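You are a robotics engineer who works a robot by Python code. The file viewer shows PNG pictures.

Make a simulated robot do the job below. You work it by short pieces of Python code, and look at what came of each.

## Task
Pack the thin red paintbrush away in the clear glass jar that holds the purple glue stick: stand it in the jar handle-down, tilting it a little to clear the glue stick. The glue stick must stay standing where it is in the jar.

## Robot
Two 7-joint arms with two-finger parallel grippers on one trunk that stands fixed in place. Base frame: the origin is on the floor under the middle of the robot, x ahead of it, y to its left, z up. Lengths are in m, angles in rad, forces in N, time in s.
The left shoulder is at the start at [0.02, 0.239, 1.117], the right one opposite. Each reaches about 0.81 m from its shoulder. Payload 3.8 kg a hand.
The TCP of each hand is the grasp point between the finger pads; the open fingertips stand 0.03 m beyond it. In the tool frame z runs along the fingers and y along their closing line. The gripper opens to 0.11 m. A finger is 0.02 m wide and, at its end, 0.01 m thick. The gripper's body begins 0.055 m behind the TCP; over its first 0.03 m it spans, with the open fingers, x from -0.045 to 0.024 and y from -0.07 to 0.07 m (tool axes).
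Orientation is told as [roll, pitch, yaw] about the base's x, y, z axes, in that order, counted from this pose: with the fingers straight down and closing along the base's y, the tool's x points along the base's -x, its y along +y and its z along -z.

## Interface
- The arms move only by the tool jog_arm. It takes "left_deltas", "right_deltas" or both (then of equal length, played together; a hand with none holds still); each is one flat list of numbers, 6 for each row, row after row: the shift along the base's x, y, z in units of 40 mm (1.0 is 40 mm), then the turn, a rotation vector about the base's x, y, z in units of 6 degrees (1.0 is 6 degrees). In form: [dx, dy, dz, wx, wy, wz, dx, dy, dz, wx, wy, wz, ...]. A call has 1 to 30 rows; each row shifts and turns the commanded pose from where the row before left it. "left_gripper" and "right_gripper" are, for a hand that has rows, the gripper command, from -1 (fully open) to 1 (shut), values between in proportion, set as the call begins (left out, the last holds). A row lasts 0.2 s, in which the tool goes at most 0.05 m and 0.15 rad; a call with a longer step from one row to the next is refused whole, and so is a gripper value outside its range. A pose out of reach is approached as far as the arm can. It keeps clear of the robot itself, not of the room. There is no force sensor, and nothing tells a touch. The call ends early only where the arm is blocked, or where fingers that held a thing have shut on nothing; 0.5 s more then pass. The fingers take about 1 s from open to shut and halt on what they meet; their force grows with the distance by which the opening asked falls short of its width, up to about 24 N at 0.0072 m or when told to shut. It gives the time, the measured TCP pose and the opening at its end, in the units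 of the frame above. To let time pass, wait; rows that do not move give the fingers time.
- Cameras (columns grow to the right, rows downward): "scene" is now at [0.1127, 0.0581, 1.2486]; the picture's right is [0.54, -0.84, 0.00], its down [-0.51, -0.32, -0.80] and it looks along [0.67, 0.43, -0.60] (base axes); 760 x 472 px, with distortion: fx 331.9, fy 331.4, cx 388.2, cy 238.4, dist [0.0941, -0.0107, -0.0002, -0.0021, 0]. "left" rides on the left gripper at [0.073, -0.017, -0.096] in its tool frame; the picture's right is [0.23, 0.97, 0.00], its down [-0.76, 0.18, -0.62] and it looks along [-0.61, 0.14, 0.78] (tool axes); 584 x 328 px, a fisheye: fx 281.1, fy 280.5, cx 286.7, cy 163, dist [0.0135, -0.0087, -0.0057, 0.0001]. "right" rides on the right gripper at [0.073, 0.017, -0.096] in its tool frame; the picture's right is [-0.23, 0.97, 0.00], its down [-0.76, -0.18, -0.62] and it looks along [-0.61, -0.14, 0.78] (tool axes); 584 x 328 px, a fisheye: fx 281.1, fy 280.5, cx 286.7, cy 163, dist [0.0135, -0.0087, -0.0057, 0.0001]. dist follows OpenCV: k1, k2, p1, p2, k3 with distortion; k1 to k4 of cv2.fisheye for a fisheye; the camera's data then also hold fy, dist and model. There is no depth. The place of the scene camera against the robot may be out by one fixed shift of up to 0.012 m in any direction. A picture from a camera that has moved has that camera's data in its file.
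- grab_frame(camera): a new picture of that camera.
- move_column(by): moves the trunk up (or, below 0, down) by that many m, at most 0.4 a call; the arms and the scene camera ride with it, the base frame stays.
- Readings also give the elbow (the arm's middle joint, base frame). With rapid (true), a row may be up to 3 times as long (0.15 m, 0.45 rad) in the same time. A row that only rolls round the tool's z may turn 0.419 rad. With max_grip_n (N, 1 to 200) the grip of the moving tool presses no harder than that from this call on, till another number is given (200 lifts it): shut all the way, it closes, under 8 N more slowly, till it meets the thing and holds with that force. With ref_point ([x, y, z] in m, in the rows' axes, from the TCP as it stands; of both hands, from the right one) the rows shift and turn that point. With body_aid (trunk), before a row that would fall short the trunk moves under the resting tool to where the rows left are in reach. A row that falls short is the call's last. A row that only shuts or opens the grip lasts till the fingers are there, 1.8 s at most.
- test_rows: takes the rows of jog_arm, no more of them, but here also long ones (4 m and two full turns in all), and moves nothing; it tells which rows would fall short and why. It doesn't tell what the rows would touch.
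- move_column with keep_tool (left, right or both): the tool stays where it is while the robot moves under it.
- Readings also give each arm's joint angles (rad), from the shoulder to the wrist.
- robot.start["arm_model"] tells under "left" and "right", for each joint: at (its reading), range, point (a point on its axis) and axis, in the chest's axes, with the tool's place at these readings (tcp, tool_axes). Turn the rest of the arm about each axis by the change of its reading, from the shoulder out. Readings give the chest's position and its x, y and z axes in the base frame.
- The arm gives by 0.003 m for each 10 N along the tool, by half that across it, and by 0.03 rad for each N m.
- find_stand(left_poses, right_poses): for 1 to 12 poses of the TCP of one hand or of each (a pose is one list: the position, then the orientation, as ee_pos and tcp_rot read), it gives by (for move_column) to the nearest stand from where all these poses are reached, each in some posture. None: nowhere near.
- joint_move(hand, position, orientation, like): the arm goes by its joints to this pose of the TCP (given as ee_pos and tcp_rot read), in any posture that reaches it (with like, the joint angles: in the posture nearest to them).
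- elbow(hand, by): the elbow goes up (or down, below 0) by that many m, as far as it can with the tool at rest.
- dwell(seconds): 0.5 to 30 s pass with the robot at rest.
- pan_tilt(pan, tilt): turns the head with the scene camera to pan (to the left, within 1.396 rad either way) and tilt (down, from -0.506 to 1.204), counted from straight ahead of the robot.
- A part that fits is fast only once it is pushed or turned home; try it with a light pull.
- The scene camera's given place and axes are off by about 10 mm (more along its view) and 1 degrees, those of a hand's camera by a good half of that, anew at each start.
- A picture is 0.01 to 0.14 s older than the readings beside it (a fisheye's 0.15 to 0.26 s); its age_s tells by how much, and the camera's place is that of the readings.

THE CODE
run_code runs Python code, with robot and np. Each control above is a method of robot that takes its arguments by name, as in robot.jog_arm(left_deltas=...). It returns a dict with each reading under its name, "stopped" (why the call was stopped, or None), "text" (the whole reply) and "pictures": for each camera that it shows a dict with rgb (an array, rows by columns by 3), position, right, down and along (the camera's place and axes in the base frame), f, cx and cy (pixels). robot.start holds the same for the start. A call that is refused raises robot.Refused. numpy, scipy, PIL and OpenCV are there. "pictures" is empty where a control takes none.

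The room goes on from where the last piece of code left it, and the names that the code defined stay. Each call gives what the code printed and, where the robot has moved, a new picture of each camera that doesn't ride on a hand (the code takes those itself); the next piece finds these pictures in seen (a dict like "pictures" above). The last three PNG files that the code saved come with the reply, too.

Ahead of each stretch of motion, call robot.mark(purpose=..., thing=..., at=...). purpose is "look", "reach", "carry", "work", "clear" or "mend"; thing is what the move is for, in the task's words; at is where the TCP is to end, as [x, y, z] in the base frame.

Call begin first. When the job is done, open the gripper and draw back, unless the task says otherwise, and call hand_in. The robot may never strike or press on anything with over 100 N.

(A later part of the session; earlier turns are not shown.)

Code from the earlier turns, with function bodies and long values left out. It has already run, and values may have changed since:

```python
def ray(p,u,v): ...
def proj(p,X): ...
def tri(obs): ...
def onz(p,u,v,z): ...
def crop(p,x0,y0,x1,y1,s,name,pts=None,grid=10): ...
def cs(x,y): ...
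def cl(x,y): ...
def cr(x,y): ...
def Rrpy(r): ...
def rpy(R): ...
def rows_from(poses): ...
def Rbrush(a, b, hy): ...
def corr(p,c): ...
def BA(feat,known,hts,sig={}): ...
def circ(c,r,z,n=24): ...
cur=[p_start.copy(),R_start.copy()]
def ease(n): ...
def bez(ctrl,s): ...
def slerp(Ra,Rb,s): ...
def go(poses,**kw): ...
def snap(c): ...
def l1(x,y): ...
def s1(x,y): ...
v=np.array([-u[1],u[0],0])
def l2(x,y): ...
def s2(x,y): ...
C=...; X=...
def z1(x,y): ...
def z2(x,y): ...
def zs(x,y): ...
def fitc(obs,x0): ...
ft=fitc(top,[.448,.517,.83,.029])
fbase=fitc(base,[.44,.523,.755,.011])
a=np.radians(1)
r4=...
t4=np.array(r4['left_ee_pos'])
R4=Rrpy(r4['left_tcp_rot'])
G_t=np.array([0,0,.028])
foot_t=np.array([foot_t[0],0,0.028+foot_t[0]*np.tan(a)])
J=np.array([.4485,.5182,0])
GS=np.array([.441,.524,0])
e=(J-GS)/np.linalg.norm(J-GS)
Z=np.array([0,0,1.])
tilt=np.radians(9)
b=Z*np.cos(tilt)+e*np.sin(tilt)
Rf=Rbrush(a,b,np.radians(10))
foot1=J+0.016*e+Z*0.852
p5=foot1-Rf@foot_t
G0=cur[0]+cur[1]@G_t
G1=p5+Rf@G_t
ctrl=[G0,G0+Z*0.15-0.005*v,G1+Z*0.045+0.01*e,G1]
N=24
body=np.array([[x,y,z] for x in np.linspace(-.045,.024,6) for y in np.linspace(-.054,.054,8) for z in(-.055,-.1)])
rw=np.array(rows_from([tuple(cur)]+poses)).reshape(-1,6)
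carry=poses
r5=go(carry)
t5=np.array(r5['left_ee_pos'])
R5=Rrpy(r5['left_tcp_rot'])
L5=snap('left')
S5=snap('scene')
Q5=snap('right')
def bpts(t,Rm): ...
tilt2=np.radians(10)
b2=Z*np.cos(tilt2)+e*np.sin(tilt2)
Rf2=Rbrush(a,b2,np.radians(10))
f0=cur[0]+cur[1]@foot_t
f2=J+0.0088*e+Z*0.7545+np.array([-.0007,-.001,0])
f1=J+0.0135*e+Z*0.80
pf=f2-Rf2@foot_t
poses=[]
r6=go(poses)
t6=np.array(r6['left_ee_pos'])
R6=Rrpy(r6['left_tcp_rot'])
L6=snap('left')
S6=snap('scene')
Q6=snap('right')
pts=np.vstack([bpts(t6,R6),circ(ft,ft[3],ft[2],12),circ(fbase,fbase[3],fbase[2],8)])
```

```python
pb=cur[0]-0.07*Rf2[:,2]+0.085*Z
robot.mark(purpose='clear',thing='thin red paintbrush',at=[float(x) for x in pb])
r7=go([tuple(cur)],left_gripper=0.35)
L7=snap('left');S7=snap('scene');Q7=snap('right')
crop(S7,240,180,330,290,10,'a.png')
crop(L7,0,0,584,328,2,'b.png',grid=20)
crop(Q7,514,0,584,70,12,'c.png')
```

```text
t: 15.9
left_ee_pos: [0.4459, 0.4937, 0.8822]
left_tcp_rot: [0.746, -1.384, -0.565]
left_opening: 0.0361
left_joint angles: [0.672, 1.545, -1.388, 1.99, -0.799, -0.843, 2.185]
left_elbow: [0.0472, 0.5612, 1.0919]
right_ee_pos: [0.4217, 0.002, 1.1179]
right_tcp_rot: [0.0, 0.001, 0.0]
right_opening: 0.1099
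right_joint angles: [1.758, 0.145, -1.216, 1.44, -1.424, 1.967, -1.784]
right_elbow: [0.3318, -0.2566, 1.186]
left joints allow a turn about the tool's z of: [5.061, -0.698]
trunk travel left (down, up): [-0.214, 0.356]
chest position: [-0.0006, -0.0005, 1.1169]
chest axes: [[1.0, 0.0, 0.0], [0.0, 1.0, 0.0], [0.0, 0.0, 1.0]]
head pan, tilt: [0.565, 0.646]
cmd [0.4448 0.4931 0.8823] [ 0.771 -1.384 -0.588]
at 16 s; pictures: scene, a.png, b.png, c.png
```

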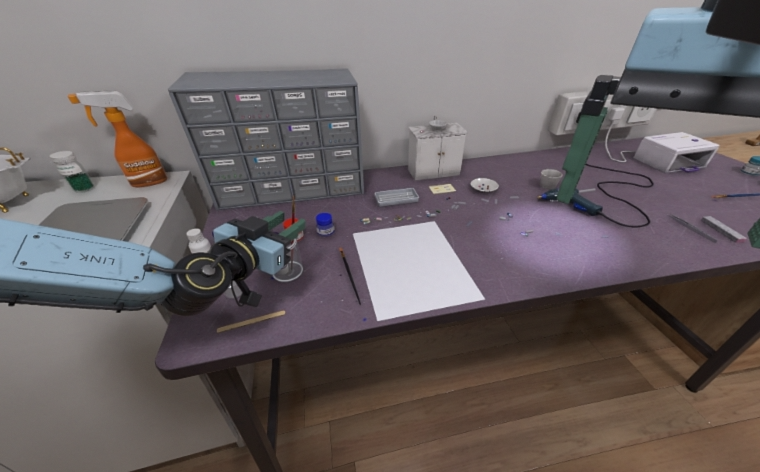

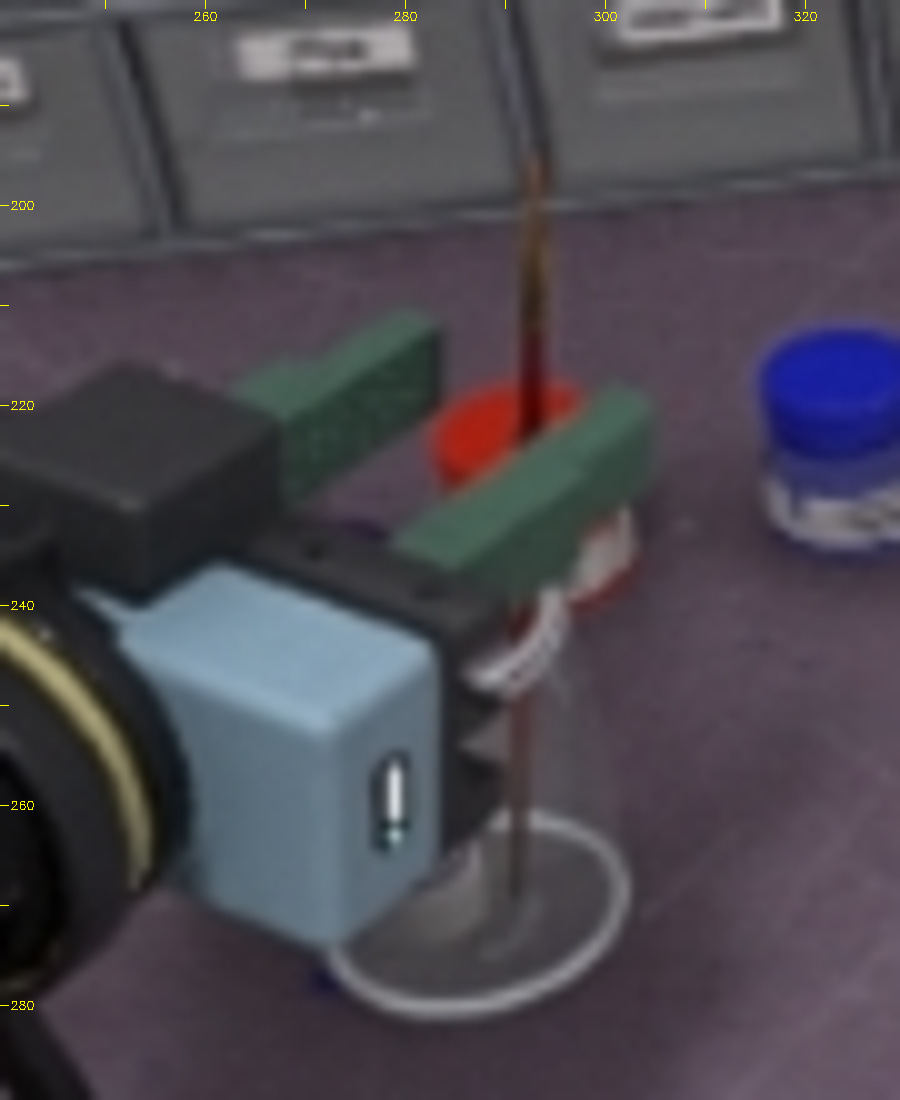

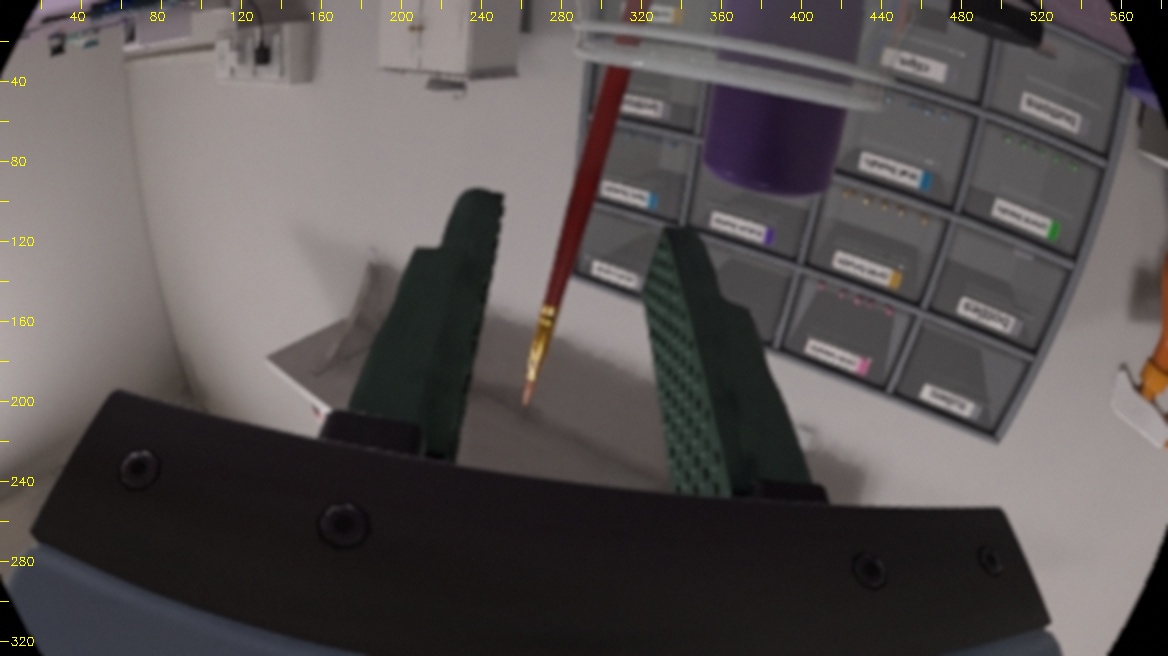

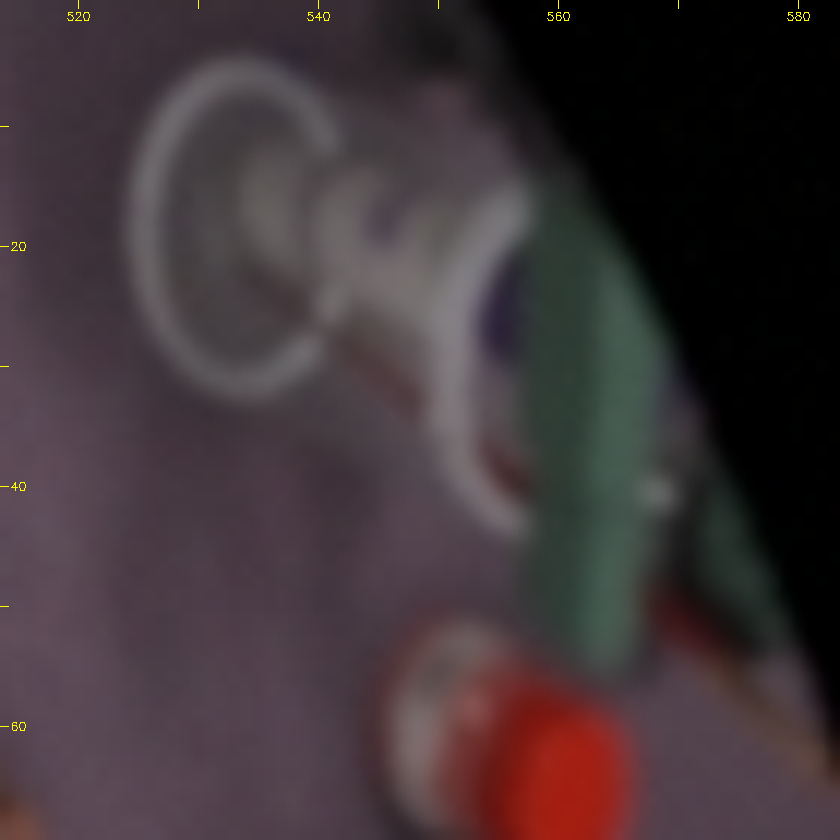

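```python
pb=cur[0]-0.07*Rf2[:,2]+0.09*Z
ctrl=[cur[0],cur[0]-0.06*Rf2[:,2]+0.015*Z,pb]
poses=[(bez(ctrl,s),Rf2) for s in ease(8)[1:]]
t=robot.test_rows(left_deltas=rows_from([tuple(cur)]+poses))['text'];print(t)
if 'every row' in t:
    robot.mark(purpose='clear',thing='thin red paintbrush',at=[float(x) for x in pb])
    r8=go(poses,left_gripper=-1)
    L8=snap('left');S8=snap('scene');Q8=snap('right')
    pts=np.vstack([circ(ft,ft[3],ft[2],12),circ(fbase,fbase[3],fbase[2],8),[X['gluetop']]])
    crop(S8,240,180,330,290,10,'a.png',proj(corr(S8,C[0]),pts))
    crop(L8,0,0,584,328,2,'b.png',grid=20)
    crop(Q8,514,0,584,70,12,'c.png',proj(corr(Q8,C[2]),pts))
```

```text
every row is in reach
t: 18.0
left_ee_pos: [0.377, 0.4815, 0.9819]
left_tcp_rot: [0.774, -1.387, -0.592]
left_opening: 0.1101
left_joint angles: [0.77, 1.902, -1.389, 2.365, -0.663, -0.831, 2.117]
left_elbow: [-0.0312, 0.5547, 1.178]
right_ee_pos: [0.4216, 0.0021, 1.1179]
right_tcp_rot: [0.0, 0.001, 0.0]
right_opening: 0.1099
right_joint angles: [1.761, 0.145, -1.216, 1.438, -1.422, 1.97, -1.784]
right_elbow: [0.3318, -0.2566, 1.186]
left joints allow a turn about the tool's z of: [5.934, -2.793]
trunk travel left (down, up): [-0.214, 0.356]
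chest position: [0.0003, 0.0002, 1.1178]
chest axes: [[1.0, 0.0, 0.0], [0.0, 1.0, 0.0], [0.0, 0.0, 1.0]]
head pan, tilt: [0.565, 0.646]
cmd [0.3767 0.4799 0.9817] [ 0.771 -1.384 -0.588]
at 18 s; pictures: scene, a.png, b.png, c.png
```

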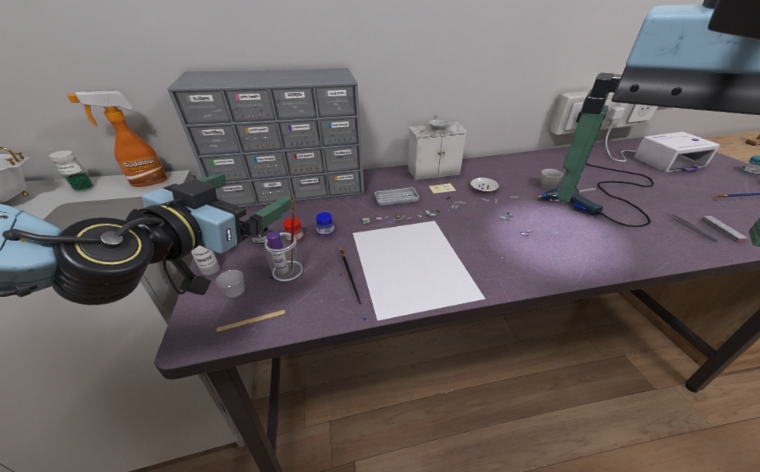

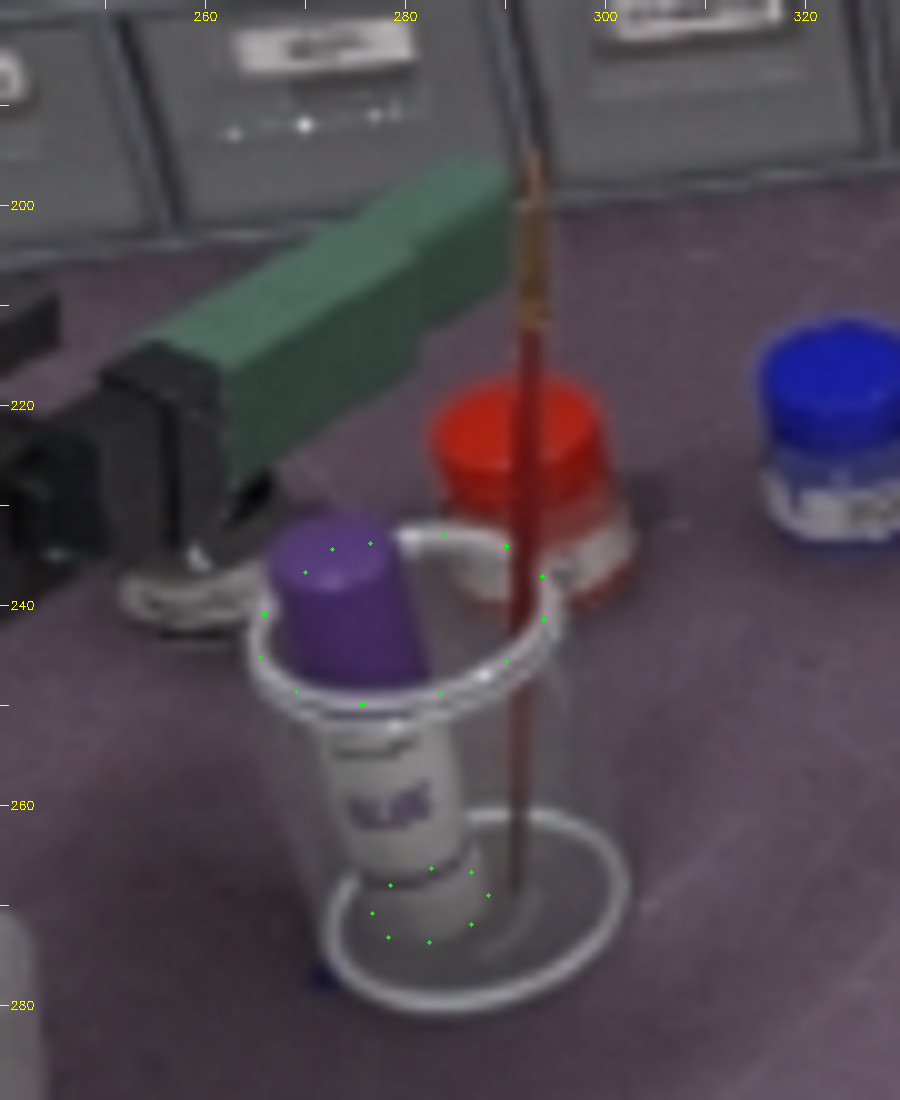

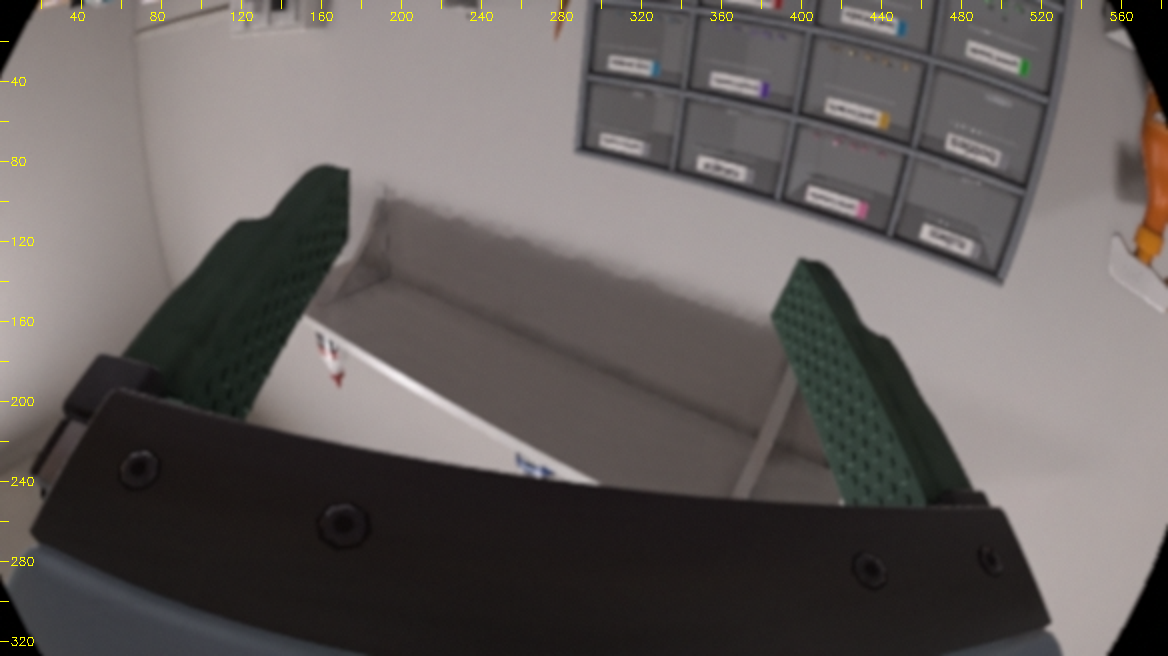

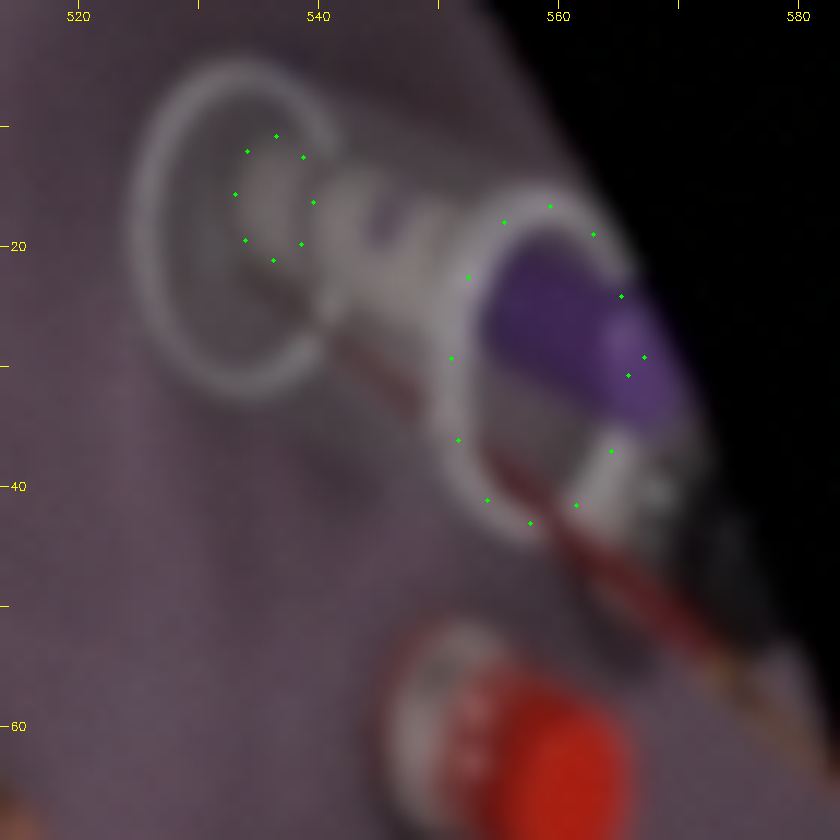

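Request:
hand_in()

```text
Handed in.
```

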